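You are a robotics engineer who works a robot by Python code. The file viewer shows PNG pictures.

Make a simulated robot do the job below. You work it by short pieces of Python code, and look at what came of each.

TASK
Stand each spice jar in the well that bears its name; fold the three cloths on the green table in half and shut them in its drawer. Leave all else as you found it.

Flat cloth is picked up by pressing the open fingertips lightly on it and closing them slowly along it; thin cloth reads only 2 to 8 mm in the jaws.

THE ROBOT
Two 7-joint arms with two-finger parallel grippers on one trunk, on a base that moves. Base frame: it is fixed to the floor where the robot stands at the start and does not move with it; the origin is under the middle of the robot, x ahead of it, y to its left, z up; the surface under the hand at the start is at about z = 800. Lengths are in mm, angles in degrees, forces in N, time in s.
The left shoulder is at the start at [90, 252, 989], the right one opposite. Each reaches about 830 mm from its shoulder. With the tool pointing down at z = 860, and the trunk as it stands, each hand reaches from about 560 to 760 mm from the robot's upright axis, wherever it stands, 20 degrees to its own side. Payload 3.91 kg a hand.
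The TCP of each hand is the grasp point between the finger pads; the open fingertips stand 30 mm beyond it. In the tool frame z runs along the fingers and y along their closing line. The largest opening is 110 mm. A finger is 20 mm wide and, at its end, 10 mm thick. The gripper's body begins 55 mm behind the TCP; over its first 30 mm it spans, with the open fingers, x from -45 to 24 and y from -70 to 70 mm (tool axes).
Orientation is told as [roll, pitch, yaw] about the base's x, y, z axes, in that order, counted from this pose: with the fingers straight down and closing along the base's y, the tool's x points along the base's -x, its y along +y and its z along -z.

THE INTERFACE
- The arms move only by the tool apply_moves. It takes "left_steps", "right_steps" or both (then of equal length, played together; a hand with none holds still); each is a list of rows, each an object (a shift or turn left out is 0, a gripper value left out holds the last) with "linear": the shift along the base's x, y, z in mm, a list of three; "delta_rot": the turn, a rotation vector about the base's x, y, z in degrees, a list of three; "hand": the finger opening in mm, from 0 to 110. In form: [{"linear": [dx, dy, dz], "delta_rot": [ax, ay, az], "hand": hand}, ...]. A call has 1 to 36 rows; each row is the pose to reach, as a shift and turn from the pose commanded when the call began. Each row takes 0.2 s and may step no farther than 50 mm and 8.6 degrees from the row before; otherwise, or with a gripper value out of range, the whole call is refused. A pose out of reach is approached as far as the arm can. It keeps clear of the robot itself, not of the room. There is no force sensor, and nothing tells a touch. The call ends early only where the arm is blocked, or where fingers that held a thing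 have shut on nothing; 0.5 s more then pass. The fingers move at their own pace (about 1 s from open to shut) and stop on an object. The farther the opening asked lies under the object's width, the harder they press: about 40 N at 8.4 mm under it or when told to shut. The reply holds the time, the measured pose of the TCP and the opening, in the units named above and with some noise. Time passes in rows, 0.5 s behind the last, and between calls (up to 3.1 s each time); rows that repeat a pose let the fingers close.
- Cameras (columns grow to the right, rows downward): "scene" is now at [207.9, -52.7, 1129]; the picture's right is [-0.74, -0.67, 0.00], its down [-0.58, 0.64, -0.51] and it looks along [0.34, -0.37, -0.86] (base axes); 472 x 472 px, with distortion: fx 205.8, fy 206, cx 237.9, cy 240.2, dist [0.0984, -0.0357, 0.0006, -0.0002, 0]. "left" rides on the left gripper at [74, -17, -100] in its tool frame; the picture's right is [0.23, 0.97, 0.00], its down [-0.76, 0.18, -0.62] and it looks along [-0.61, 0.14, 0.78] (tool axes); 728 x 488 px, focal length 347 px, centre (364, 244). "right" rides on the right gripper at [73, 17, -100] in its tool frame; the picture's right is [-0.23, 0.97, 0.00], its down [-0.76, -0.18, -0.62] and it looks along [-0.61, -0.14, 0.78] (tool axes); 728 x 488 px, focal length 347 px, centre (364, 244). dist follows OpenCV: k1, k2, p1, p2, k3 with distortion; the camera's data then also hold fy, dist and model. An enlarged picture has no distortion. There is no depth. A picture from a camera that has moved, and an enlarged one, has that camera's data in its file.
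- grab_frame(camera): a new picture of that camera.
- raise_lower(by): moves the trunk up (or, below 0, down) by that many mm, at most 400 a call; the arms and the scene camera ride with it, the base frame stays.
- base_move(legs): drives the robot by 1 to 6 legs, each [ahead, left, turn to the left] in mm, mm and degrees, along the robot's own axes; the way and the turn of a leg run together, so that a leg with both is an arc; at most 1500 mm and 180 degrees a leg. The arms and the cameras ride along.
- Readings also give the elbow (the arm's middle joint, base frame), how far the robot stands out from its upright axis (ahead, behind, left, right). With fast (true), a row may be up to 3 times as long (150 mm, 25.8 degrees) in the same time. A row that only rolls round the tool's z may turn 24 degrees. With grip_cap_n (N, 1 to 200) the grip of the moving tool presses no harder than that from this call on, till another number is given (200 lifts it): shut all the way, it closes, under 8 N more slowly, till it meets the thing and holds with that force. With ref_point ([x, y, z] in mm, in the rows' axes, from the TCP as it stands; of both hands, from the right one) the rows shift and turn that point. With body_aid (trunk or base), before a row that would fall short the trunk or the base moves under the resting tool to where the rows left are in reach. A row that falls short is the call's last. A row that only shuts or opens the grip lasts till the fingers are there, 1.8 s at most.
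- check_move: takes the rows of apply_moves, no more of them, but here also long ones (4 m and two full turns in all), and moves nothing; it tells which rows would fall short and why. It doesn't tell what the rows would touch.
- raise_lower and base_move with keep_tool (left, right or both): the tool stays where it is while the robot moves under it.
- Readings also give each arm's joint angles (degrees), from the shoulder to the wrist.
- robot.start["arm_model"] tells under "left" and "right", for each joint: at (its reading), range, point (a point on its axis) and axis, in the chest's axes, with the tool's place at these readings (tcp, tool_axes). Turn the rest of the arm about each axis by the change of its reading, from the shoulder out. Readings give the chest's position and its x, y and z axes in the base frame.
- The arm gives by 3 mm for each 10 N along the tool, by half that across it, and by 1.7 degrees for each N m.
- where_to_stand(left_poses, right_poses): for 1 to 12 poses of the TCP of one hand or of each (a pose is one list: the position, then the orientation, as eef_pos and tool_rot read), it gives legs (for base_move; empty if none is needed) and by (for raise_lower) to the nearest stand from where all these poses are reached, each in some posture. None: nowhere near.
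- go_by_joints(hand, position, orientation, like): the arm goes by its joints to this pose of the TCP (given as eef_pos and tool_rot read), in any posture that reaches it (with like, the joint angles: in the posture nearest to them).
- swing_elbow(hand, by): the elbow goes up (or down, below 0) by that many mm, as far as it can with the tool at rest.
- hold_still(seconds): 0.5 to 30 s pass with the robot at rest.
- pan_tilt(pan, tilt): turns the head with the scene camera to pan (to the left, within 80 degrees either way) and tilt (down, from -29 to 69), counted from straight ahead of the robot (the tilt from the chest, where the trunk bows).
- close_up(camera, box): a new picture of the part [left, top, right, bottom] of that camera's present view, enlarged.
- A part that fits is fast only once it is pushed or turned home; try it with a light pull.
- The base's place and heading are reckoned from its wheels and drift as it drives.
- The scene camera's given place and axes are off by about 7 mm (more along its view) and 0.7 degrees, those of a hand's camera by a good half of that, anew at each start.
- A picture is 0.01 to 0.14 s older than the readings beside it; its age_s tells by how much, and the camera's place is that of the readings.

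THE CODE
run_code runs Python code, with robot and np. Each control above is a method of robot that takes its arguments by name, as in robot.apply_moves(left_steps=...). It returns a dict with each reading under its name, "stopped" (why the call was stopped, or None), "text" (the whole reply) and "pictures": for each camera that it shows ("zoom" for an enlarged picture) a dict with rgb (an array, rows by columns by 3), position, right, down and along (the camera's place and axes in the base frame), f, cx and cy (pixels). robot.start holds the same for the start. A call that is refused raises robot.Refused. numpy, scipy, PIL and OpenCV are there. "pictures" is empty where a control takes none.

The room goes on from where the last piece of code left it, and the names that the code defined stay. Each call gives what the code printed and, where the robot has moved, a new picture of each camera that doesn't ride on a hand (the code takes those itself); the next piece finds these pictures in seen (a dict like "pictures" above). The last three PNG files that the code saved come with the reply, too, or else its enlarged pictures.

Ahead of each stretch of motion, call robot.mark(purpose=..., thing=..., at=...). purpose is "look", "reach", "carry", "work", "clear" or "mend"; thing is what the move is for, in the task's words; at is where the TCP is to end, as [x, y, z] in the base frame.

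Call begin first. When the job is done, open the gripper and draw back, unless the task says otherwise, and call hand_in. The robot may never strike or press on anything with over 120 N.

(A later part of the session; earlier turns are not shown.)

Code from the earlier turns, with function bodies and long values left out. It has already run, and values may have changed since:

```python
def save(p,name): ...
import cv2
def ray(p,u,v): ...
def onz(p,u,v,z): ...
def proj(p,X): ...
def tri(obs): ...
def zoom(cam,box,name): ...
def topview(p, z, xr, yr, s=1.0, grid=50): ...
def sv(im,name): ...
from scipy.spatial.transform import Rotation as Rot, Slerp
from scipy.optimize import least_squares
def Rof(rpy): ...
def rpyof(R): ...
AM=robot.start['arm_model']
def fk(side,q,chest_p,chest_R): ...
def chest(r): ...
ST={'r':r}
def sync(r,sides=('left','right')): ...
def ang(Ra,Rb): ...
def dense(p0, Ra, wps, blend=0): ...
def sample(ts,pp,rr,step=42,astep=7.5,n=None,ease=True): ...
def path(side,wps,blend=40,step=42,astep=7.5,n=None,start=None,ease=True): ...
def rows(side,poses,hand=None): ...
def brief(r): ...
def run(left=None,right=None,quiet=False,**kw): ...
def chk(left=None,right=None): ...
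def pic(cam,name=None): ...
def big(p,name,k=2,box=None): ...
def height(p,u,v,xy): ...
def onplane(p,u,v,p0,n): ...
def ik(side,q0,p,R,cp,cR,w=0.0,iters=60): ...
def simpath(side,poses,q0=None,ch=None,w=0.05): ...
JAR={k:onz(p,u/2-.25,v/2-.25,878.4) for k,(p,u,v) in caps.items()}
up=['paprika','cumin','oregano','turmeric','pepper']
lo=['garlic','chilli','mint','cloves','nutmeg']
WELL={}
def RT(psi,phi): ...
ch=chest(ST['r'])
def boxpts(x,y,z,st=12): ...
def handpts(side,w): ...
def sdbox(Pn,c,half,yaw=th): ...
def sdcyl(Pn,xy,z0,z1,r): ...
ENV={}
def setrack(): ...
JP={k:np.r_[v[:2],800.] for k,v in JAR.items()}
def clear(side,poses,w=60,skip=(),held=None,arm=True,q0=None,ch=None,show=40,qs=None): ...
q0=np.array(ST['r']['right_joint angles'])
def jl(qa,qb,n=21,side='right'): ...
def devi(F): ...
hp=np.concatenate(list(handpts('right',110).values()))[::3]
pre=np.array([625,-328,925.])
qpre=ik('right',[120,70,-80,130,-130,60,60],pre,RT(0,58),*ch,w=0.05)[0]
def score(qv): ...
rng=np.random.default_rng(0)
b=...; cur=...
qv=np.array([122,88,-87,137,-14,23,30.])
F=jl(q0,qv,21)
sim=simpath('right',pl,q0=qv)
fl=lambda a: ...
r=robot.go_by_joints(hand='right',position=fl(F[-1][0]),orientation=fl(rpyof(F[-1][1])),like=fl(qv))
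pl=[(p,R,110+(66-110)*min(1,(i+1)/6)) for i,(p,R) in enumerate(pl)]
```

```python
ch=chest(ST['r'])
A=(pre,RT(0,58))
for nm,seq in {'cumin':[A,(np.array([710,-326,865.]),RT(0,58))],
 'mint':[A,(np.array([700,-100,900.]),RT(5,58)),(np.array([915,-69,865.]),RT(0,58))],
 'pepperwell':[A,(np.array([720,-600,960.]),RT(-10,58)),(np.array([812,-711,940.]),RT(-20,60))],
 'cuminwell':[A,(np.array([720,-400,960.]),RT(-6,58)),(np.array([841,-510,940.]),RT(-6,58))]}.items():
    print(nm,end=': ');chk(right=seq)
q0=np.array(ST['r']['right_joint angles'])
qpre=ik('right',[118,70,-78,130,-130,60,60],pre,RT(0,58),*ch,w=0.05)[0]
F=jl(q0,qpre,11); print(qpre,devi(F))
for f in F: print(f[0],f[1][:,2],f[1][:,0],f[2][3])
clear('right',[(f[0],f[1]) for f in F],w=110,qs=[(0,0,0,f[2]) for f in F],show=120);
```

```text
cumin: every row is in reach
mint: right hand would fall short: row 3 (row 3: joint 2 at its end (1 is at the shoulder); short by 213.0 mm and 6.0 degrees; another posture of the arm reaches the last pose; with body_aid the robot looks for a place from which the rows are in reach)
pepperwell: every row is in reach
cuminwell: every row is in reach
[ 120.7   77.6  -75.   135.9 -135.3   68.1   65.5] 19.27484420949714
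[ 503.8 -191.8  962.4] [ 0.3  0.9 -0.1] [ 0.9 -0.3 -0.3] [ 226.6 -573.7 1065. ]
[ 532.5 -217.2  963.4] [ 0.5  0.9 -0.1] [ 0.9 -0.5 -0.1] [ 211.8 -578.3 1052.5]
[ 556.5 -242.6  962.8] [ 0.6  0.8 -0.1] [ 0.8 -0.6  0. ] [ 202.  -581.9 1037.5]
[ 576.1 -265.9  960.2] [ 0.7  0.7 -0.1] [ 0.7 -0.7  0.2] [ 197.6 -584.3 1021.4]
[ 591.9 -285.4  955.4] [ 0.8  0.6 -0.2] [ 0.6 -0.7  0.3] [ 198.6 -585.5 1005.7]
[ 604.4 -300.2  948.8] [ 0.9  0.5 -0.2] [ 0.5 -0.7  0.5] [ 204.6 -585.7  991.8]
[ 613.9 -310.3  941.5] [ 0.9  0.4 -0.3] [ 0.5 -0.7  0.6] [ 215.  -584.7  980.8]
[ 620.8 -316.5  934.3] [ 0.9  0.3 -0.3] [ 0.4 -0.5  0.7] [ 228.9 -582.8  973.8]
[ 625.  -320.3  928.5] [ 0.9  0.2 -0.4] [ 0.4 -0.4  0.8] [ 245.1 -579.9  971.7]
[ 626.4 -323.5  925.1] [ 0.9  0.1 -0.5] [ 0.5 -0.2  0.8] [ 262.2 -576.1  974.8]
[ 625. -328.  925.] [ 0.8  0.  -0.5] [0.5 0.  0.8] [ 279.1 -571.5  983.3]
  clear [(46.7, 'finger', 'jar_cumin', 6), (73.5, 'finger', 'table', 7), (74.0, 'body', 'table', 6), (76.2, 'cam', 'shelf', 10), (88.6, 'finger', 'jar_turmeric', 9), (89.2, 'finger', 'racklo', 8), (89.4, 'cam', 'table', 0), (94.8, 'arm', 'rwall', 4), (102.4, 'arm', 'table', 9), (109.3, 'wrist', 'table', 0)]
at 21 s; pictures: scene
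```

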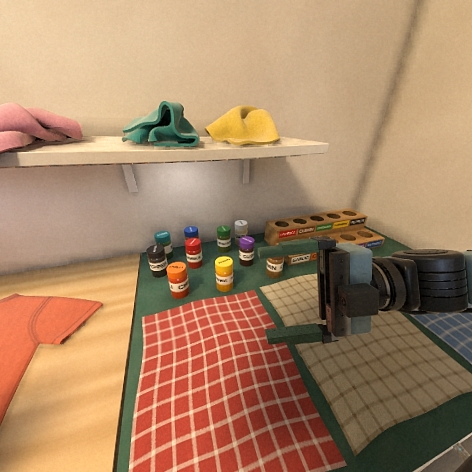

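```python
pre=np.array([600,-210,945.]);Rp=RT(12,55)
hp=np.concatenate(list(handpts('right',110).values()))[::2]
lim=np.array(AM['right']['range']);sols=[]
for i in range(120):
    g=rng.uniform(lim[:,0],lim[:,1])
    q,e,a_,pts=ik('right',g,pre,Rp,*ch,w=0.05,iters=80)
    if e<1 and a_<1 and all(np.abs(q-s).max()>25 for s in sols): sols.append(q)
for q in sols:
    F=jl(q0,q,15)
    print(q,'elbow',F[-1][2][3],'dev %.0f shelf %.0f table %.0f jars %.0f'%(devi(F),min(ENV['shelf'](hp@f[1].T+f[0]).min() for f in F),min(ENV['table'](hp@f[1].T+f[0]).min() for f in F),min(sdcyl(hp@f[1].T+f[0],v,800,879,21).min() for f in F for v in JP.values())))
```

```text
[ 121.1   60.9  -68.1  139.9 -128.8   79.9   66.2] elbow [ 365.3 -530.2  979.2] dev 55 shelf 88 table 82 jars 62
[  97.5   51.4  -40.8  139.9   47.3  -92.9 -125. ] elbow [ 384.9 -500.8  897.3] dev 243 shelf 24 table 88 jars 72
[ 167.1   59.4 -119.2  139.9 -127.6   61.    81.9] elbow [ 334.5 -525.8 1099.4] dev 42 shelf 88 table 80 jars 75
[ 14.5 139.4  27.2 139.9  44.8 -40.2 -75. ] elbow [ 301.7 -459.  1218.3] dev 103 shelf 76 table 88 jars 90
[ 139.9   62.7  -89.1  139.9   52.3  -72.3 -107.6] elbow [ 353.  -535.  1027.7] dev 198 shelf 29 table 88 jars 79
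[ -55.8  118.5  108.4  139.9 -128.5   78.6   67.3] elbow [ 363.1 -531.6  987.7] dev 37 shelf 87 table 84 jars 74
[  12.3  136.4   30.2  139.9 -133.3   42.8  101.3] elbow [ 305.7 -471.2 1204.6] dev 7 shelf 87 table 75 jars 88
[  84.4   36.3  -23.3  139.9 -140.2  106.1   41.2] elbow [ 401.9 -440.3  821.7] dev 78 shelf 88 table 83 jars 43
[  -8.2  122.2   55.4  139.9 -127.9   58.5   84.1] elbow [ 330.6 -521.3 1114.5] dev 10 shelf 87 table 81 jars 87
[ 167.7   59.2 -120.   139.9   52.4  -60.6  -97.8] elbow [ 333.9 -525.3 1101.4] dev 165 shelf 39 table 88 jars 90
[ -22.9  118.5   71.9  139.9   52.6  -65.5 -102. ] elbow [ 341.8 -531.8 1071.3] dev 159 shelf 42 table 88 jars 89
[  79.6   24.4  -15.   139.9   32.2 -114.  -150.4] elbow [ 409.7 -383.3  782. ] dev 287 shelf 45 table 88 jars 72
at 21 s; pictures: none, as the robot has not moved
```

```python
pre=np.array([612,-207,940.]);Rp=RT(12,55)
qpre=ik('right',[121,61,-68,140,-129,80,66],pre,Rp,*ch,w=0.05)[0];print(qpre)
robot.mark(purpose="reach",thing="turmeric jar",at=fl(pre))
r=robot.go_by_joints(hand='right',position=fl(pre),orientation=fl(rpyof(Rp)),like=fl(qpre)); ST['r']=r; sync(r,('right',)); print(brief(r))
R2=pic('right','r1.png')
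```

```text
[ 120.5   59.6  -69.1  137.8 -130.3   79.    65.7]
t=24.8 stop=None
 left [489.6, 288.9, 904.8] [0.1, 0.0, -45.1] w=110.0 q=[135.2, 66.7, -77.6, 129.2, -74.2, 103.4, -160.3] el=[336.9, 545.1, 1016.2]
 right [612.0, -206.9, 939.7] [0.4, 55.0, -167.7] w=110.0 q=[116.9, 58.8, -65.1, 137.8, -130.7, 80.8, 64.2] el=[373.8, -523.0, 964.9]
 base [90.3, 2.6, -0.3] out [570.0, 320.0, 620.0, 590.0] chest [164.0, -0.4, 997.3] [0.8035, -0.0017, -0.5953]
at 25 s; pictures: scene, r1.png
```

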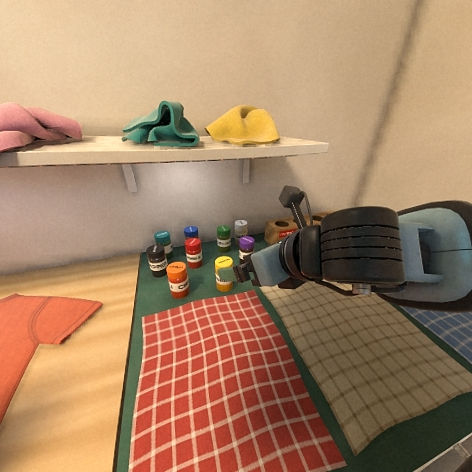

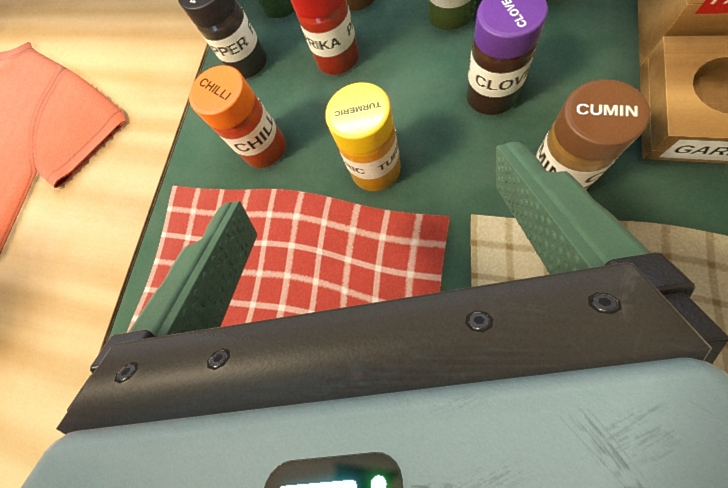

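```python
def tool(side='right',r=None):
    r=r or ST['r']; return np.array(r[side+'_eef_pos']),Rof(r[side+'_tool_rot'])
def overlay(p,polys,name,k=2,box=None,col=(255,0,255)):
    im=cv2.resize(p['rgb'],None,fx=k,fy=k,interpolation=cv2.INTER_CUBIC)
    for pl_ in polys:
        uv=(np.atleast_2d(proj(p,pl_))+0.5)*k-0.5
        if len(uv)==1: cv2.circle(im,tuple(int(round(x)) for x in uv[0]),3,col,-1)
        else: cv2.polylines(im,[np.round(uv*16).astype(np.int32)],False,col,1,cv2.LINE_AA,4)
    if box is not None: im=im[box[1]*k:box[3]*k,box[0]*k:box[2]*k]
    sv(im,name)
def circ(c,r,n=40):
    a=np.linspace(0,2*np.pi,n+1); return np.array(c)+np.stack([r*np.cos(a),r*np.sin(a),0*a],1)
tp,TR=tool()
pol=[np.array([[10,s*55,-55],[10,s*55,30],[-10,s*55,30],[-10,s*55,-55]])@TR.T+tp for s in(1,-1)]+[np.array([[10,s*55,30],[10,s*65,30],[10,s*65,0]])@TR.T+tp for s in(1,-1)]+[np.array([[24,-70,-55],[24,70,-55]])@TR.T+tp]
pol+=[circ(JAR[k],21) for k in JAR]+[circ(JP[k],21) for k in ('turmeric','chilli','cumin','cloves')]
overlay(R2,pol,'o1.png')
print(TR.T@(R2['position']-tp))
```

```text
[  74.1   16.3 -101. ]
at 25 s; pictures: o1.png
```

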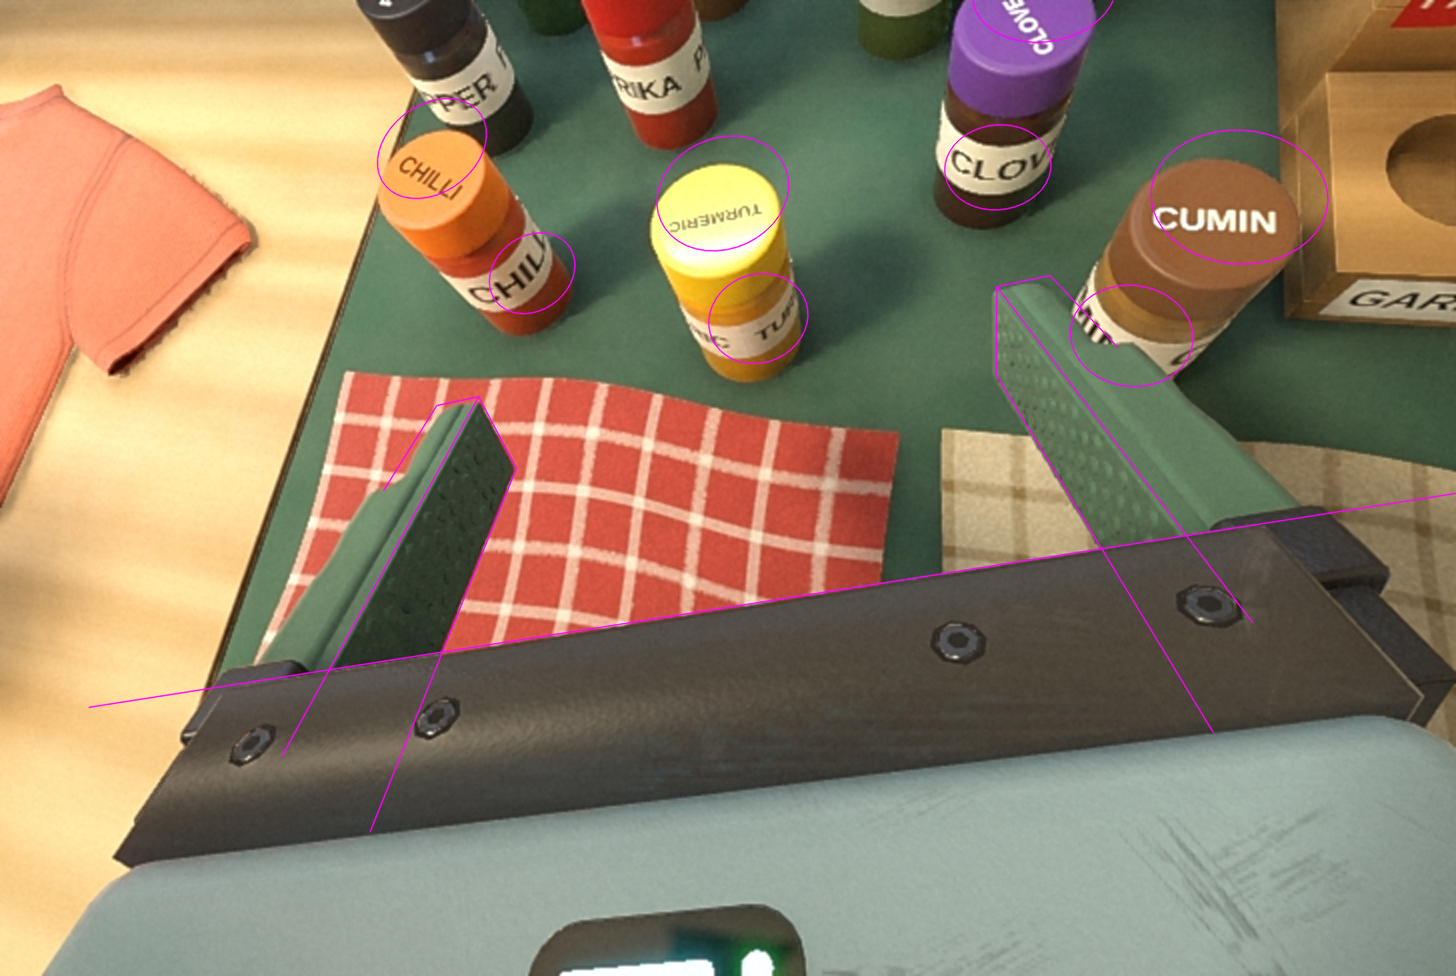

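```python
from scipy.ndimage import map_coordinates, gaussian_filter
def edges(p,X,Xo,rng_=6,sig=0.9,pol=0):
    # X: 3D points on curve, Xo: points slightly outward. returns found uv, normals, strength
    if '_f' not in p: p['_f']=np.stack([gaussian_filter(np.sqrt(p['rgb'][...,c].astype(float)),sig) for c in range(3)])
    uv=np.atleast_2d(proj(p,X)); 
    tg=np.gradient(uv,axis=0); n=np.stack([tg[:,1],-tg[:,0]],1); n/=np.linalg.norm(n,axis=1,keepdims=True)+1e-9
    n*=np.sign(((np.atleast_2d(proj(p,Xo))-uv)*n).sum(1))[:,None]
    s=np.arange(-rng_,rng_+.01,0.25); Q=uv[:,None,:]+n[:,None,:]*s[None,:,None]
    V=np.stack([map_coordinates(p['_f'][c],[Q[...,1],Q[...,0]],order=3,mode='nearest',prefilter=False) for c in range(3)])
    G=np.gradient(V,axis=2)*4
    g=np.linalg.norm(G,axis=0) if pol==0 else pol*G.sum(0)/1.73
    g2=g*(1-0.3*(s/rng_)**2)
    j=g2.argmax(1); H,W=p['rgb'].shape[:2]
    ok=(j>0)&(j<len(s)-1)&(uv[:,0]>2)&(uv[:,0]<W-3)&(uv[:,1]>2)&(uv[:,1]<H-3)
    return uv+n*s[j][:,None],n,g[np.arange(len(j)),j]*ok
def fitcirc(ps,c,r,free='xy',arc=(0,360),rngs=(8,4,2.5),pol=0,mask=None,thr=0.12):
    if isinstance(ps,dict): ps=[ps]
    c=np.array(c,float);v=np.r_[c,r]; idx=['xyzr'.index(k) for k in free]
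    a=np.radians(np.linspace(arc[0],arc[1],72)); U=np.stack([np.cos(a),np.sin(a),0*a],1)
    for rg in rngs:
        D=[]
        for p in ps:
            e,n,g=edges(p,v[:3]+v[3]*U,v[:3]+(v[3]+1)*U,rg,pol=pol); m=g>thr
            if mask is not None: m&=mask(e)
            D.append((p,e[m],n[m],U[m],np.minimum(g[m],0.8)**.5))
        def res(x):
            w=v.copy();w[idx]=x
            return np.concatenate([((np.atleast_2d(proj(p,w[:3]+w[3]*Um))-e)*n).sum(1)*g for p,e,n,Um,g in D if len(e)])
        o=least_squares(res,v[idx],loss='cauchy',f_scale=0.6); v[idx]=o.x
    return v,len(o.fun),float(np.median(np.abs(o.fun)))
np.set_printoptions(precision=1,suppress=True,linewidth=150)
pol=[]
for k,(u,v) in {'turmeric':(358,110),'cumin':(607,112),'chilli':(216,91)}.items():
    c=onz(R2,u,v,878.4); f=fitcirc(R2,c,21,'xyr'); print(k,c,f); pol.append(circ(f[0][:3],f[0][3]))
    f2=fitcirc(R2,np.r_[f[0][:2],800],21,'xyz',arc=(120,240),rngs=(5,3,2)); print('  bottom',f2); pol.append(circ(f2[0][:3],21))
overlay(R2,pol,'o1.png',3,box=[150,30,690,230])
```

```text
turmeric [ 710.7 -182.9  878.4] (array([ 711.1, -181.9,  878.4,   20.3]), 72, 0.019067493622820307)
  bottom (array([ 710.8, -182. ,  804.9,   21. ]), 72, 0.026114727075732057)
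cumin [ 701.4 -319.7  878.4] (array([ 702.2, -319.2,  878.4,   20.3]), 72, 0.20097648269058044)
  bottom (array([ 693.5, -312.6,  820. ,   21. ]), 41, 0.3142302457210483)
chilli [732.  -80.5 878.4] (array([733.7, -79.3, 878.4,  20.4]), 72, 0.18558645770099186)
  bottom (array([728. , -85.5, 815.3,  21. ]), 72, 0.07092619853311521)
at 25 s; pictures: o1.png
```

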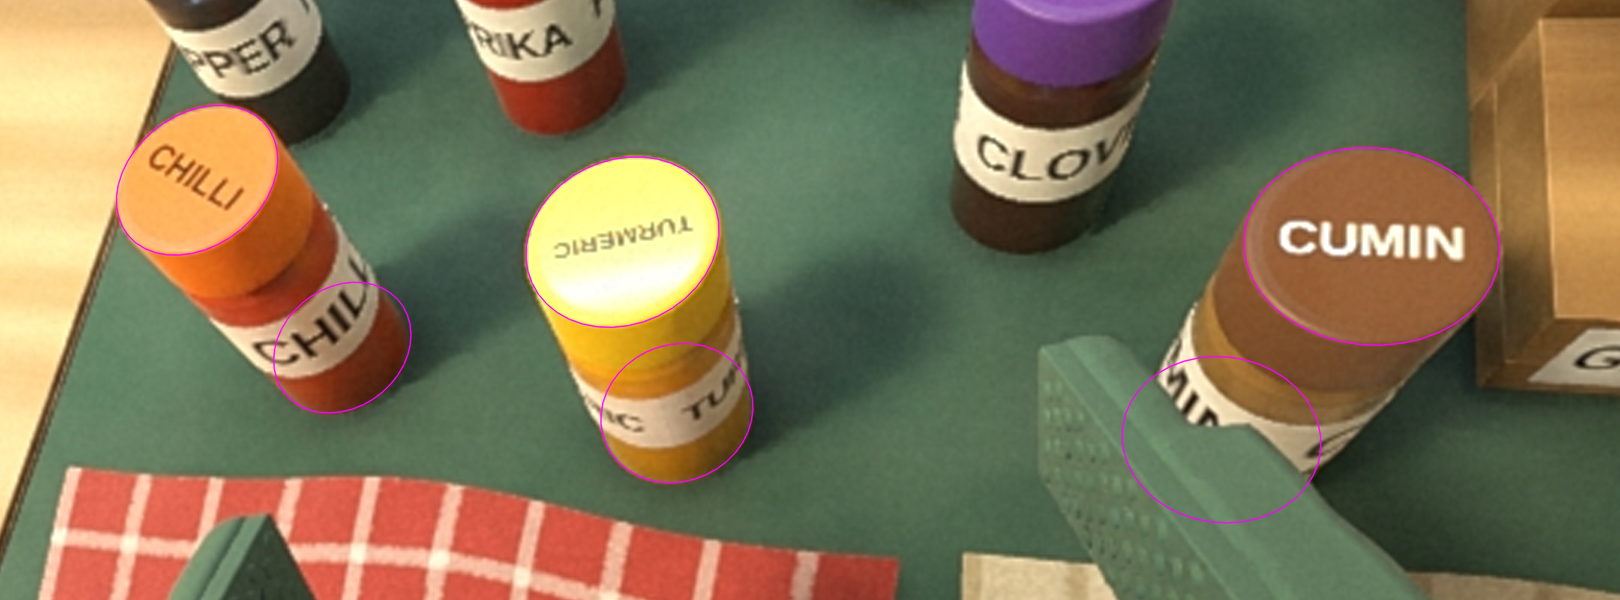

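```python
PHI=58
def withhand(pl,h0,h1,frac=1.0):
    n=len(pl); return [(p[0],p[1],h0+(h1-h0)*min(1,(i+1)/max(1,n*frac))) for i,p in enumerate(pl)]
Rg=RT(2,PHI); g=np.array([711,-182,864.])
pl=withhand(path('right',[(g-Rg[:,2]*62,Rg)],step=30),110,68)
clear('right',pl)
robot.mark(purpose="reach",thing="turmeric jar",at=fl(g))
r=run(right=pl)
R3=pic('right','r1.png')
f=fitcirc(R3,[711,-182,878.4],20.4,'xyr');print(f)
f=fitcirc([R2,R3],[711,-182,878.4],20.4,'xyzr');print(f)
for k,c in (('cumin',[702,-319,878.4]),('chilli',[733.7,-79.3,878.4])):
    print(k,fitcirc([R2,R3],c,20.4,'xyzr'))
```

```text
ik err 0.0 q end [ 115.9   48.6  -75.6  130.3 -147.8   85.4   75.9]
  clear [(26.0, 'finger', 'jar_turmeric', 3)]
t=26.0 stop=None
 left [489.5, 288.8, 904.8] [0.1, 0.0, -45.1] w=110.0 q=[135.2, 66.6, -77.6, 129.2, -74.2, 103.4, -160.3] el=[336.9, 545.1, 1016.2]
 right [658.2, -183.6, 896.4] [-0.2, 58.2, -178.1] w=68.0 q=[111.7, 47.8, -71.0, 130.4, -149.1, 86.9, 73.5] el=[418.1, -481.0, 931.9]
 base [90.3, 2.6, -0.3] out [600.0, 320.0, 620.0, 550.0] chest [164.0, -0.5, 997.3] [0.8036, -0.0017, -0.5952]
(array([ 711.1, -181.4,  878.4,   20.2]), 72, 0.047483000261972344)
(array([ 713.9, -180.8,  874.7,   20.8]), 143, 0.20178790797186918)
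cumin (array([ 704.8, -321. ,  874.7,   20.7]), 119, 0.21636788622255118)
chilli (array([737.2, -75.8, 874.3,  20.8]), 143, 0.21829149347806687)
at 26 s; pictures: scene, r1.png
```

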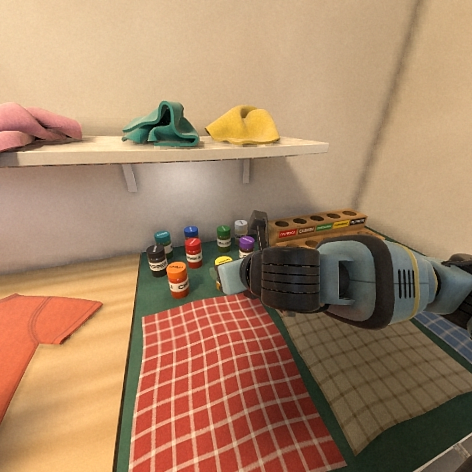

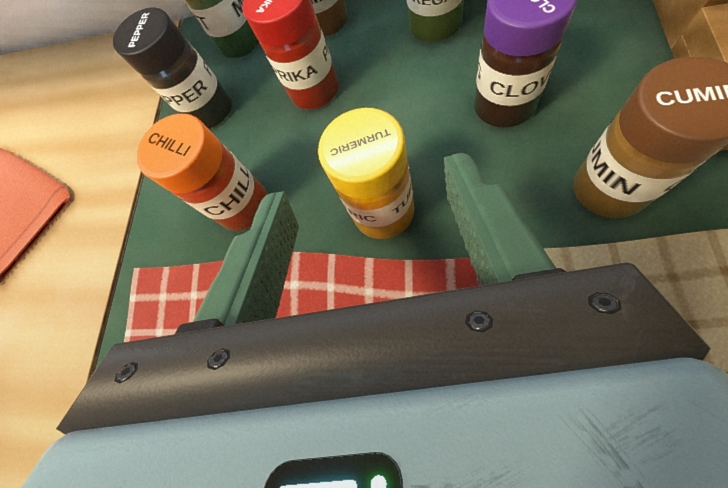

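```python
print('bottom',fitcirc([R2,R3],[713.9,-180.8,800],21,'z',arc=(125,235),rngs=(4,3,2)),fitcirc([R2,R3],[713.9,-180.8,800],21,'zr',arc=(105,255),rngs=(4,3,2)))
ZT=874.7; RC=20.8
g=np.array([713.9,-180.8,ZT-13])-3*np.array([1,0,0])
pl=path('right',[(g,Rg)],step=30)
robot.mark(purpose="reach",thing="turmeric jar",at=fl(g))
r=run(right=[(p,R,68) for p,R in pl]+[(g,Rg,28)])
R4=pic('right','r1.png')
f=fitcirc(R4,[713.9,-180.8,ZT],RC,'xyz');print(f)
f=fitcirc(R4,[713.9,-180.8,ZT],RC,'xyr');print(f)
```

```text
bottom (array([ 713.9, -180.8,  797.5,   21. ]), 144, 0.21357959786980693) (array([ 713.9, -180.8,  798.6,   21.4]), 144, 0.008226571517046989)
t=27.8 stop=None
 left [489.6, 288.9, 904.7] [0.1, 0.0, -45.1] w=110.0 q=[135.3, 66.7, -77.6, 129.2, -74.2, 103.5, -160.2] el=[336.9, 545.1, 1015.1]
 right [711.1, -180.9, 862.1] [-0.4, 58.0, -178.4] w=40.8 q=[109.5, 44.7, -73.9, 119.1, -153.1, 78.2, 71.4] el=[427.1, -465.9, 918.0]
 base [90.3, 2.6, -0.3] out [650.0, 320.0, 620.0, 540.0] chest [163.9, -0.6, 996.9] [0.8034, -0.0017, -0.5955]
(array([ 714.4, -180.3,  876.2,   20.8]), 72, 0.20210495110935403)
(array([ 715.1, -180. ,  874.7,   21.1]), 72, 0.20210495322951044)
at 28 s; pictures: scene, r1.png
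```

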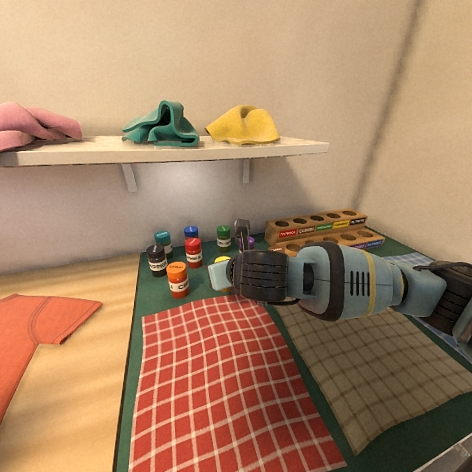

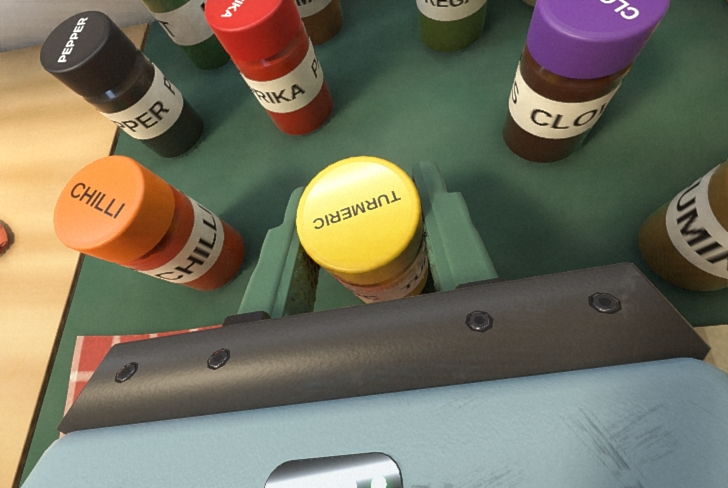

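```python
def resync_world(dx):
    pass
off=np.array([-8,4,-2.])
for k in JAR: JAR[k]=JAR[k]+off; JAR[k][2]=876
JAR['cumin']=np.array([704.8,-321,876]);JAR['chilli']=np.array([737.2,-75.8,876])
JP={k:np.r_[v[:2],799.] for k,v in JAR.items() if k!='turmeric'}
for k in WELL: WELL[k]=WELL[k]+np.array([-11,5,-2.])
setrack(); sc=np.array([659,-386,1116.])
tp,TR=tool(); HT=TR.T@(np.array([714.4,-180.3,876.2])-tp); print(HT)
HB=np.array([3.3,0.5,-63.])
pl=path('right',[(np.array([700,-185,895.]),RT(2,PHI),15),(np.array([630,-270,935.]),RT(0,PHI),50),(np.array([640,-400,950.]),RT(-4,PHI),60),(np.array([705,-520,955.]),RT(-8,PHI))])
clear('right',pl,w=41,held=HB); print(len(pl)); chk(right=pl)
```

```text
[13.7 -0.5 -4.7]
  ik err 0.0 q end [ 116.7   81.5  -66.9  102.9 -119.5   53.4   36.3]
  clear [(17.1, 'held', 'table', 0), (26.6, 'held', 'jar_cumin', 4), (37.6, 'cam', 'shelf', 6)]
11
every row is in reach
at 28 s; pictures: scene
```

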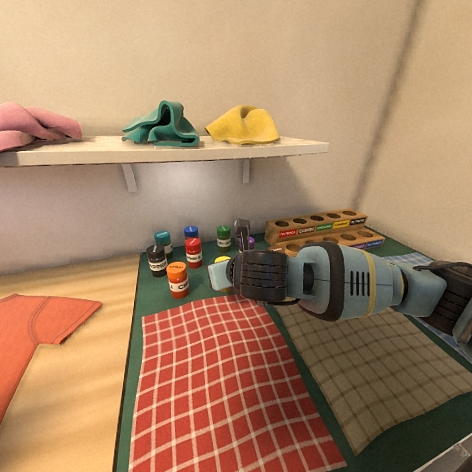

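```python
robot.mark(purpose="carry",thing="turmeric jar",at=fl(WELL['turmeric']+[-3,0,42]))
r=run(right=pl)
R5=pic('right','r1.png')
overlay(R5,[circ(v,23.2) for v in WELL.values()],'o1.png')
```

```text
t=30.5 stop=None
 left [489.5, 288.8, 904.9] [0.1, 0.0, -45.1] w=110.0 q=[135.0, 66.7, -77.7, 129.2, -74.4, 103.3, -160.3] el=[336.8, 544.9, 1017.0]
 right [704.7, -520.5, 955.4] [-0.6, 58.1, 171.5] w=40.8 q=[112.0, 81.3, -61.9, 102.9, -119.6, 53.5, 35.9] el=[256.1, -578.1, 980.9]
 base [90.3, 2.6, -0.3] out [650.0, 320.0, 620.0, 640.0] chest [163.7, -0.4, 998.4] [0.8043, -0.0017, -0.5942]
at 30 s; pictures: scene, r1.png, o1.png
```

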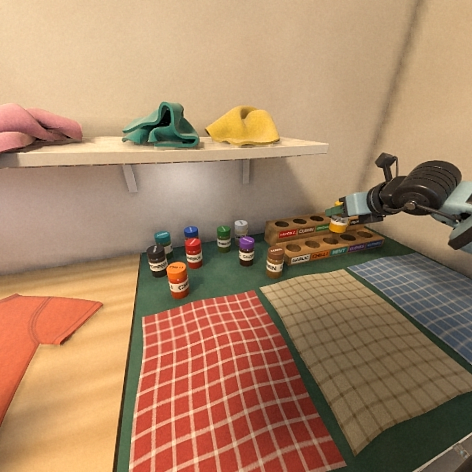

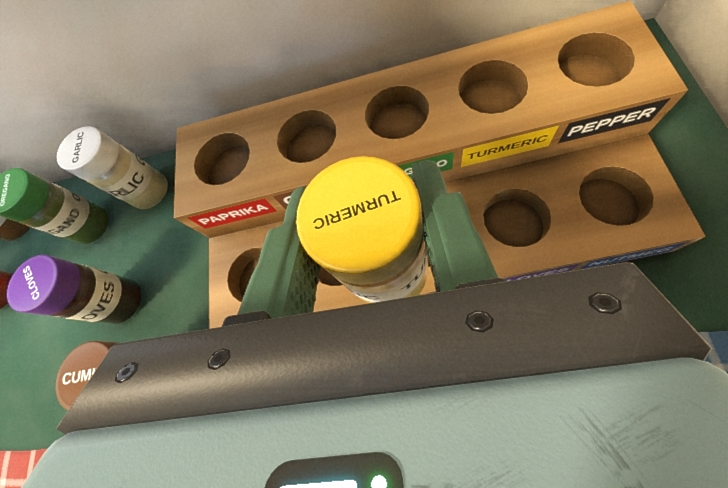

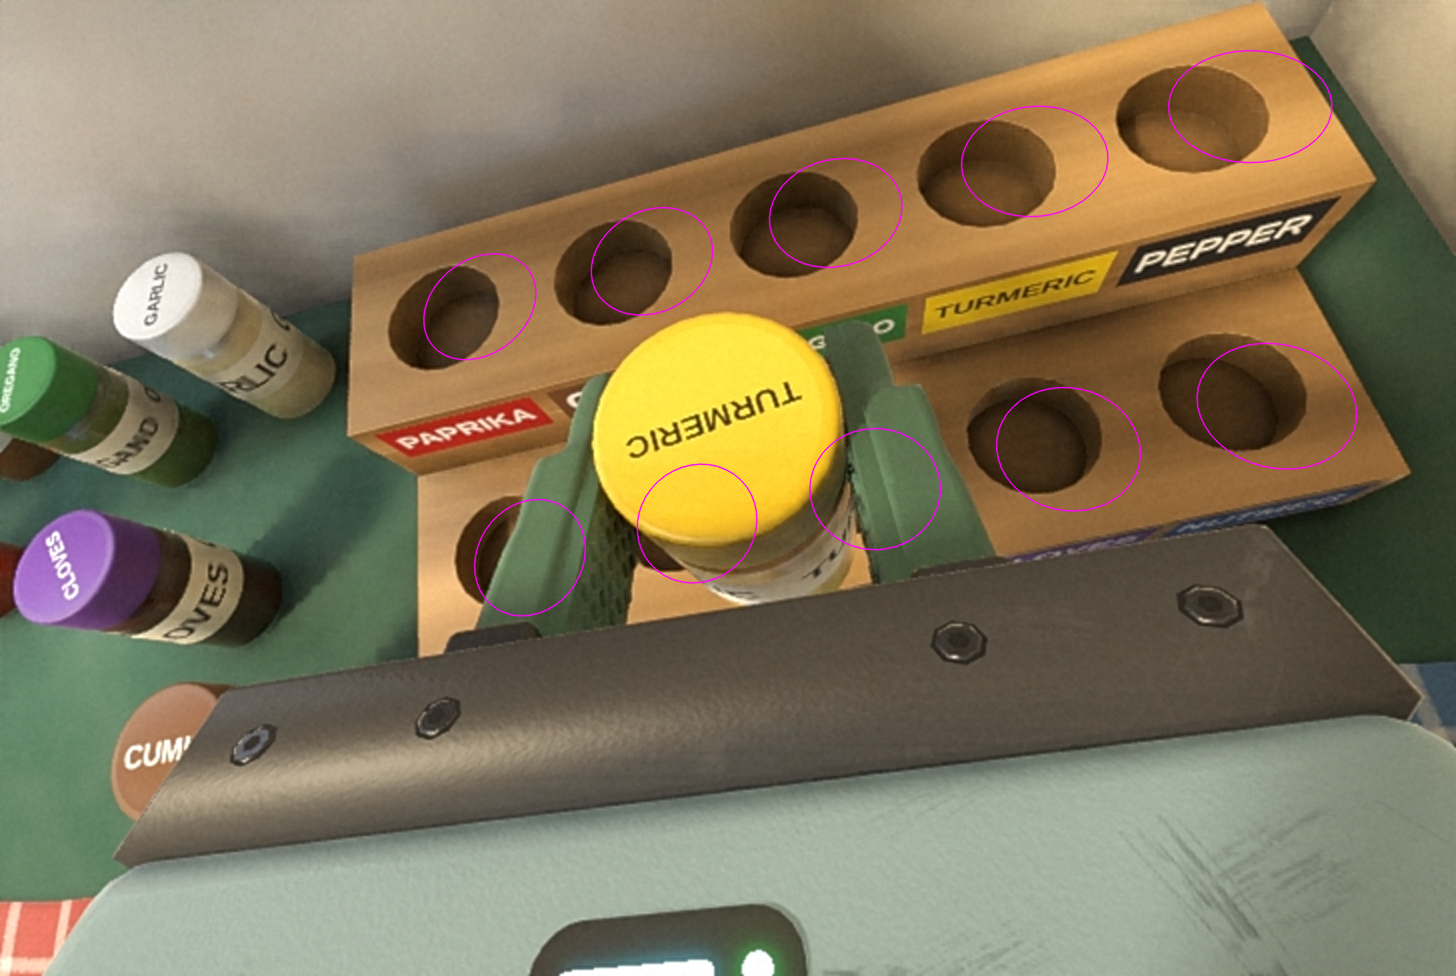

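```python
Wp={'paprika':(222,158),'cumin':(307,136),'oregano':(397,112),'turmeric':(493,87),'pepper':(596,59),'cloves':(517,218),'nutmeg':(616,196)}
W5={}
for k,(u,v) in Wp.items():
    z=868 if k in up else 828
    f=fitcirc(R5,onz(R5,u,v,z),22,'xyr',pol=1,rngs=(5,3,2)); W5[k]=f[0]; print(k,f)
for k,(u,v) in {'garlic':(80,147),'cloves':(35,284)}.items():
    print(k,fitcirc(R5,onz(R5,u,v,876),RC,'xyr'))
```

```text
paprika (array([ 838.6, -421.4,  868. ,   22.8]), 72, 0.18480383026209019)
cumin (array([ 831.5, -489.6,  868. ,   22.7]), 72, 0.011227643919659283)
oregano (array([ 824.3, -557.2,  868. ,   22.6]), 72, 0.00568519963614496)
turmeric (array([ 817.1, -624. ,  868. ,   22.4]), 72, 0.19233431771144413)
pepper (array([ 810. , -690.2,  868. ,   22.3]), 72, 0.2128749558397676)
cloves (array([ 734.9, -615. ,  828. ,   22.1]), 72, 0.006195105802936257)
nutmeg (array([ 728.5, -680.7,  828. ,   22.1]), 72, 0.20160249315253825)
garlic (array([ 893.6, -301. ,  876. ,   21.3]), 72, 0.21332937773357213)
cloves (array([ 784. , -266.9,  876. ,   21.3]), 72, 0.22344940297735796)
at 30 s; pictures: none, as the robot has not moved
```

```python
for k in W5: WELL[k]=W5[k][:3].copy()
for a_,b_ in zip(lo,up):
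    if a_ not in W5: WELL[a_]=WELL[b_]+(W5['cloves'][:3]-W5['turmeric'][:3])
setrack()
def tcp_for(bottom,R): return np.array(bottom)+[0,0,77]-R@HT
Rw=RT(-12,PHI); hv=tcp_for(WELL['turmeric']+[0,0,16],Rw); print(hv)
pl=path('right',[(hv,Rw)])
clear('right',pl,w=41,held=HB)
r=run(right=pl)
R6=pic('right','r1.png')
overlay(R6,[circ(v,22.5) for v in WELL.values()],'o1.png')
for k in ['cumin','oregano','pepper']:
    print(k,fitcirc(R6,WELL[k],22.5,'xyr',pol=1,rngs=(8,3,2)),fitcirc([R5,R6],WELL[k],22.5,'xyzr',pol=1,rngs=(8,3,2)))
```

```text
[ 813.8 -623.9  946.9]
  ik err 0.0 q end [ 118.2   61.2  -62.1   58.5 -111.8   47.7    8.2]
  clear [(15.9, 'held', 'rackup', 4)]
t=31.9 stop=None
 left [489.6, 288.9, 904.8] [0.1, 0.0, -45.1] w=110.0 q=[135.1, 66.7, -77.7, 129.2, -74.3, 103.4, -160.3] el=[336.8, 545.0, 1015.9]
 right [813.8, -624.0, 946.6] [-0.7, 57.9, 167.6] w=40.8 q=[118.7, 61.3, -62.9, 58.3, -110.7, 47.5, 7.9] el=[361.9, -532.0, 975.0]
 base [90.3, 2.6, -0.3] out [760.0, 320.0, 620.0, 670.0] chest [163.9, -0.3, 997.9] [0.804, -0.0018, -0.5947]
cumin (array([ 830. , -483.1,  868. ,   24.1]), 57, 0.1605129600628989) (array([ 826.8, -490.7,  873.5,   22.1]), 110, 0.21157281913945153)
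oregano (array([ 825.8, -553.9,  868. ,   23.6]), 30, 0.5185403840791311) (array([ 823.9, -557.2,  868.5,   22.5]), 94, 0.19629840676256086)
pepper (array([ 810.2, -691.2,  868. ,   23. ]), 47, 0.19489443444447707) (array([ 811.8, -692.3,  865.5,   22.5]), 126, 0.23029242946075038)
at 32 s; pictures: scene, r1.png, o1.png
```

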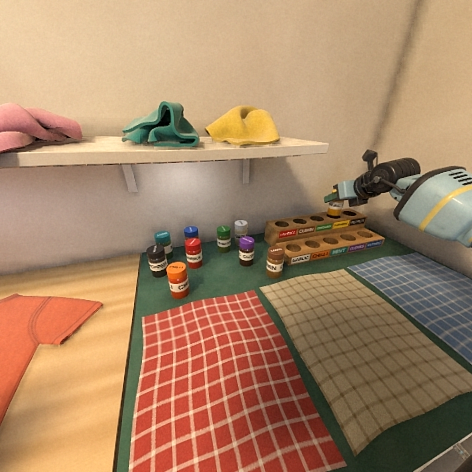

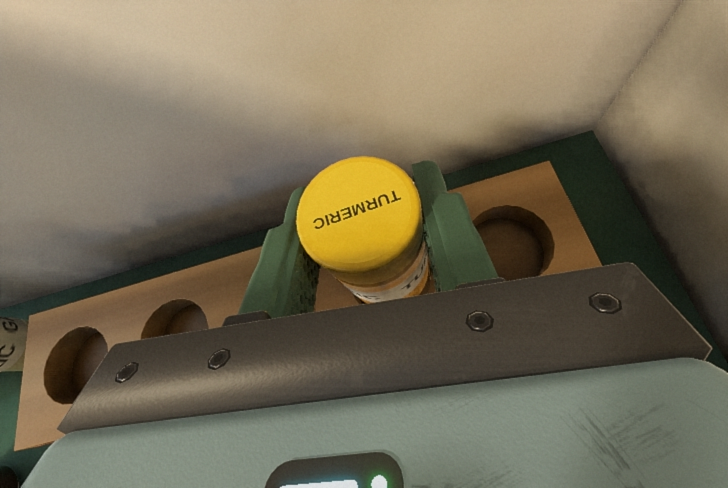

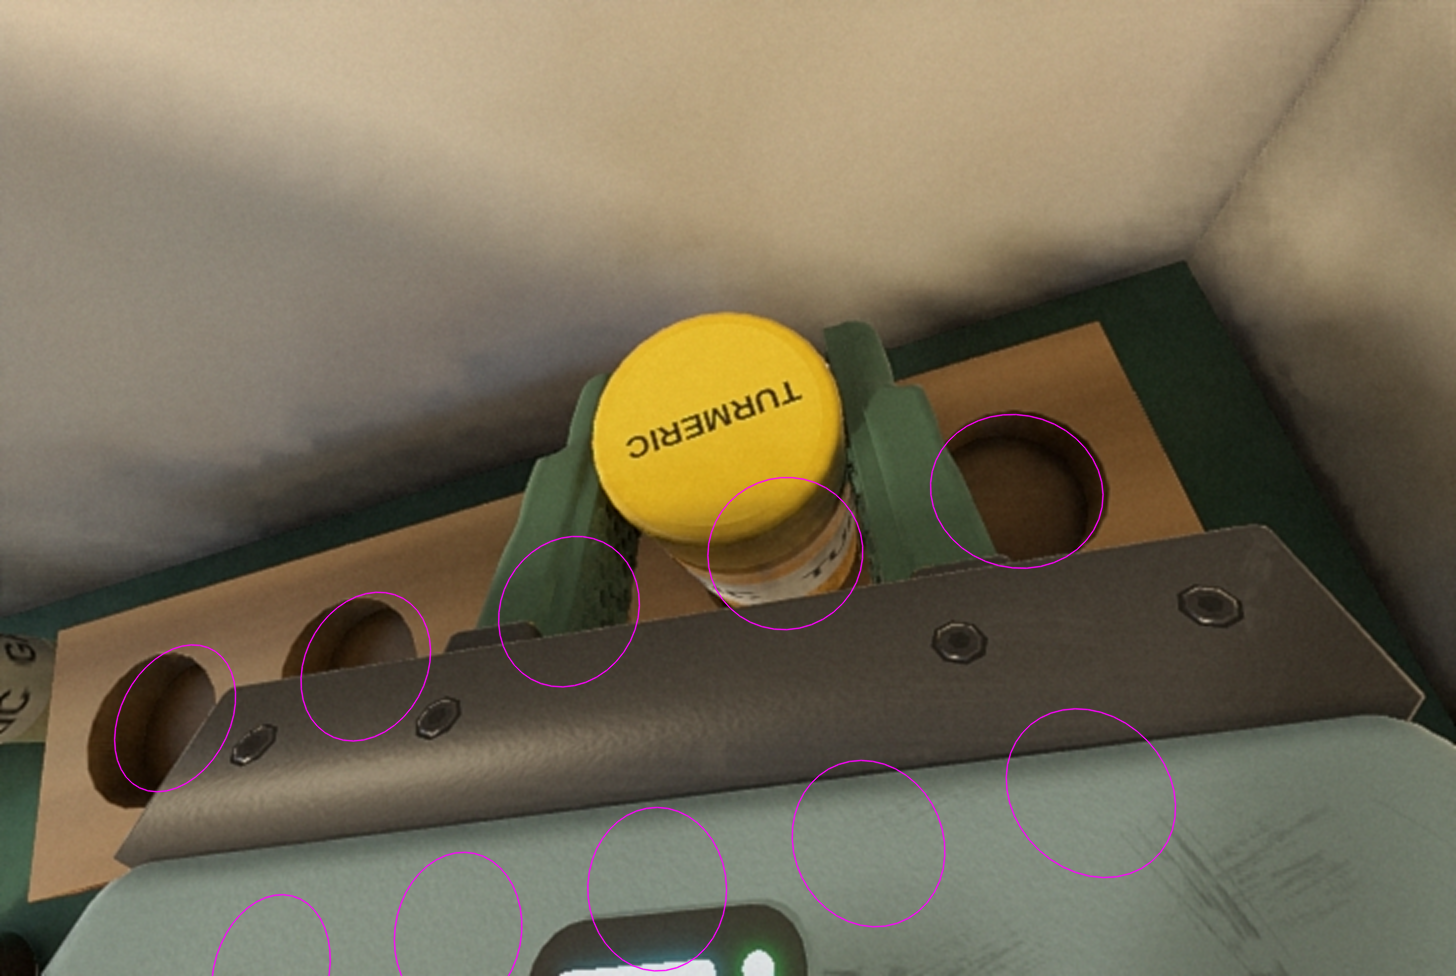

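```python
GM=np.zeros((488,728),np.uint8)
cv2.fillPoly(GM,[np.array([[0,488],[0,470],[50,425],[100,338],[215,312],[232,300],[262,222],[280,205],[292,182],[310,160],[350,148],[400,155],[412,153],[440,155],[452,185],[470,192],[505,272],[640,255],[728,345],[728,488]])],1)
def gmask(e): 
    i=np.clip(np.round(e).astype(int),0,[727,487]); return GM[i[:,1],i[:,0]]==0
# rack frame: origin upper middle well, X depth (away), Y left, Z up
RP=dict(p=67.,r=22.6,s=89.,dz=40.,e=41.,b=44.,f=44.,f2=44.)
def rackcurves(g,skip=(),lines=True):
    a=np.linspace(0,2*np.pi,48,endpoint=False);U=np.stack([np.cos(a),np.sin(a),0*a],1);C=[]
    for i in range(5):
        for nm,c in ((up[i],[0,(2-i)*g['p'],0]),(lo[i],[-g['s'],(2-i)*g['p'],-g['dz']])):
            if nm not in skip: C.append((nm,c+g['r']*U,c+(g['r']+1)*U,1))
    if lines:
        Y=2*g['p']+g['e'];t=np.linspace(0.04,0.96,30)[:,None];t2=np.linspace(0.1,0.9,10)[:,None]
        L=lambda A,B,t,o:(np.array(A)+(np.array(B)-np.array(A))*t,np.array(A)+(np.array(B)-np.array(A))*t+o)
        C.append(('back',*L([g['b'],Y,0],[g['b'],-Y,0],t,[1,0,0]),0))
        C.append(('L',*L([g['b'],Y,0],[-g['f'],Y,0],t2,[0,1,0]),0))
        C.append(('R',*L([g['b'],-Y,0],[-g['f'],-Y,0],t2,[0,1,0]),0))
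    return C
def rpose(x): return Rot.from_rotvec(np.radians(x[3:6])).as_matrix(),x[:3]
def wellpos(x,k,g=None):
    g=g or RP; R,t=rpose(x)
    c=[0,(2-up.index(k))*g['p'],0] if k in up else [-g['s'],(2-lo.index(k))*g['p'],-g['dz']]
    return R@np.array(c)+t
def occl(p,X,jars):
    # True where point X is hidden by a standing jar
    m=np.zeros(len(X),bool);o=np.array(p['position'])
    for v in jars:
        for s in np.linspace(0.0,0.55,23): m|=sdcyl(X+(o-X)*s,v,v[2],v[2]+77,21.5)<3
    return m
def fitrack(ps,xs,gfree=(),rngs=(10,5,3,2),skip=(),jars=(),sp=3.,sr=1.5,common=None):
    g=dict(RP); xs=[np.array(x,float) for x in xs]; x0=[x.copy() for x in xs]
    for rg in rngs:
        D=[]
        for p,x in zip(ps,xs):
            R,t=rpose(x); d=[]
            for nm,X,Xo,pol in rackcurves(g,skip):
                Xw=X@R.T+t
                if ((Xw-p['position'])@p['along']).min()<20: d.append(None); continue
                e,n,s=edges(p,Xw,Xo@R.T+t,rg,pol=pol); m=(s>0.15)&gmask(e)&gmask(proj(p,Xw))&~occl(p,Xw,jars); d.append((e,n,np.minimum(s,0.8)**.5,m))
            D.append(d)
        def res(v):
            gg=dict(g); gg.update(zip(gfree,v[6*len(ps):])); C=rackcurves(gg,skip); out=[]
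            V=v[:6*len(ps)].reshape(-1,6); mean=V.mean(0) if common is None else common
            for p,x,d in zip(ps,V,D):
                R,t=rpose(x)
                for c,dd in zip(C,d):
                    if dd is None or not dd[3].any(): continue
                    e,n,s,m=dd; out.append(((np.atleast_2d(proj(p,c[1][m]@R.T+t))-e[m])*n[m]).sum(1)*s[m])
            out=np.concatenate(out); fitrack.n=len(out); fitrack.med=np.median(np.abs(out))
            out=np.sign(out)*np.sqrt(0.36*np.log1p(out**2/0.36))
            pr=[np.r_[(x[:3]-mean[:3])/sp,x[3:5]/sr,(x[5]-mean[5])/sr]*0.5 for x in V]
            return np.concatenate([out]+pr)
        o=least_squares(res,np.r_[np.concatenate(xs),[g[k] for k in gfree]])
        xs=list(o.x[:6*len(ps)].reshape(-1,6)); g.update(zip(gfree,o.x[6*len(ps):]))
    return xs,g
x5=np.array([824.3,-557.2,868,1,0,-6.1]);x6=np.array([824.3,-555,872,1.2,0,-6.1])
xs,g=fitrack([R5,R6],[x5,x6],gfree=('r','s','dz','e','b'))
print(xs,{k:round(float(v),2) for k,v in g.items()},fitrack.n,fitrack.med)
xs,g=fitrack([R5,R6],xs,gfree=('p','r','s','dz','e','b'))
print(xs,{k:round(float(v),2) for k,v in g.items()},fitrack.n,fitrack.med)
def showrack(p,x,g,name,extra=[]):
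    R,t=rpose(x); overlay(p,[c[1]@R.T+t for c in rackcurves(g)]+extra,name)
showrack(R5,xs[0],g,'o1.png');showrack(R6,xs[1],g,'o2.png')
print([wellpos(x,'turmeric',g) for x in xs])
```

```text
code34:40: RuntimeWarning: invalid value encountered in sqrt
  e,n,s=edges(p,Xw,Xo@R.T+t,rg,pol=pol); m=(s>0.15)&gmask(e)&gmask(proj(p,Xw))&~occl(p,Xw,jars); d.append((e,n,np.minimum(s,0.8)**.5,m))
[array([ 822.6, -557. ,  870. ,    0.9,    0.3,   -5.3]), array([ 821.6, -556.2,  875.2,    0.8,   -0.2,   -5.4])] {'p': 67.0, 'r': 22.41, 's': 81.12, 'dz': 42.76, 'e': 38.5, 'b': 40.67, 'f': 44.0, 'f2': 44.0} 503 0.01547592711464187
[array([ 820.6, -556.7,  872.4,    0.9,    0.3,   -5.3]), array([ 820.9, -557.1,  877.5,    0.8,   -0.1,   -5.4])] {'p': 66.19, 'r': 22.14, 's': 80.15, 'dz': 42.26, 'e': 38.05, 'b': 40.17, 'f': 44.0, 'f2': 44.0} 503 0.01505652951801442
[array([ 814.5, -622.6,  871.4]), array([ 814.7, -623. ,  876.6])]
at 32 s; pictures: o1.png, o2.png
```

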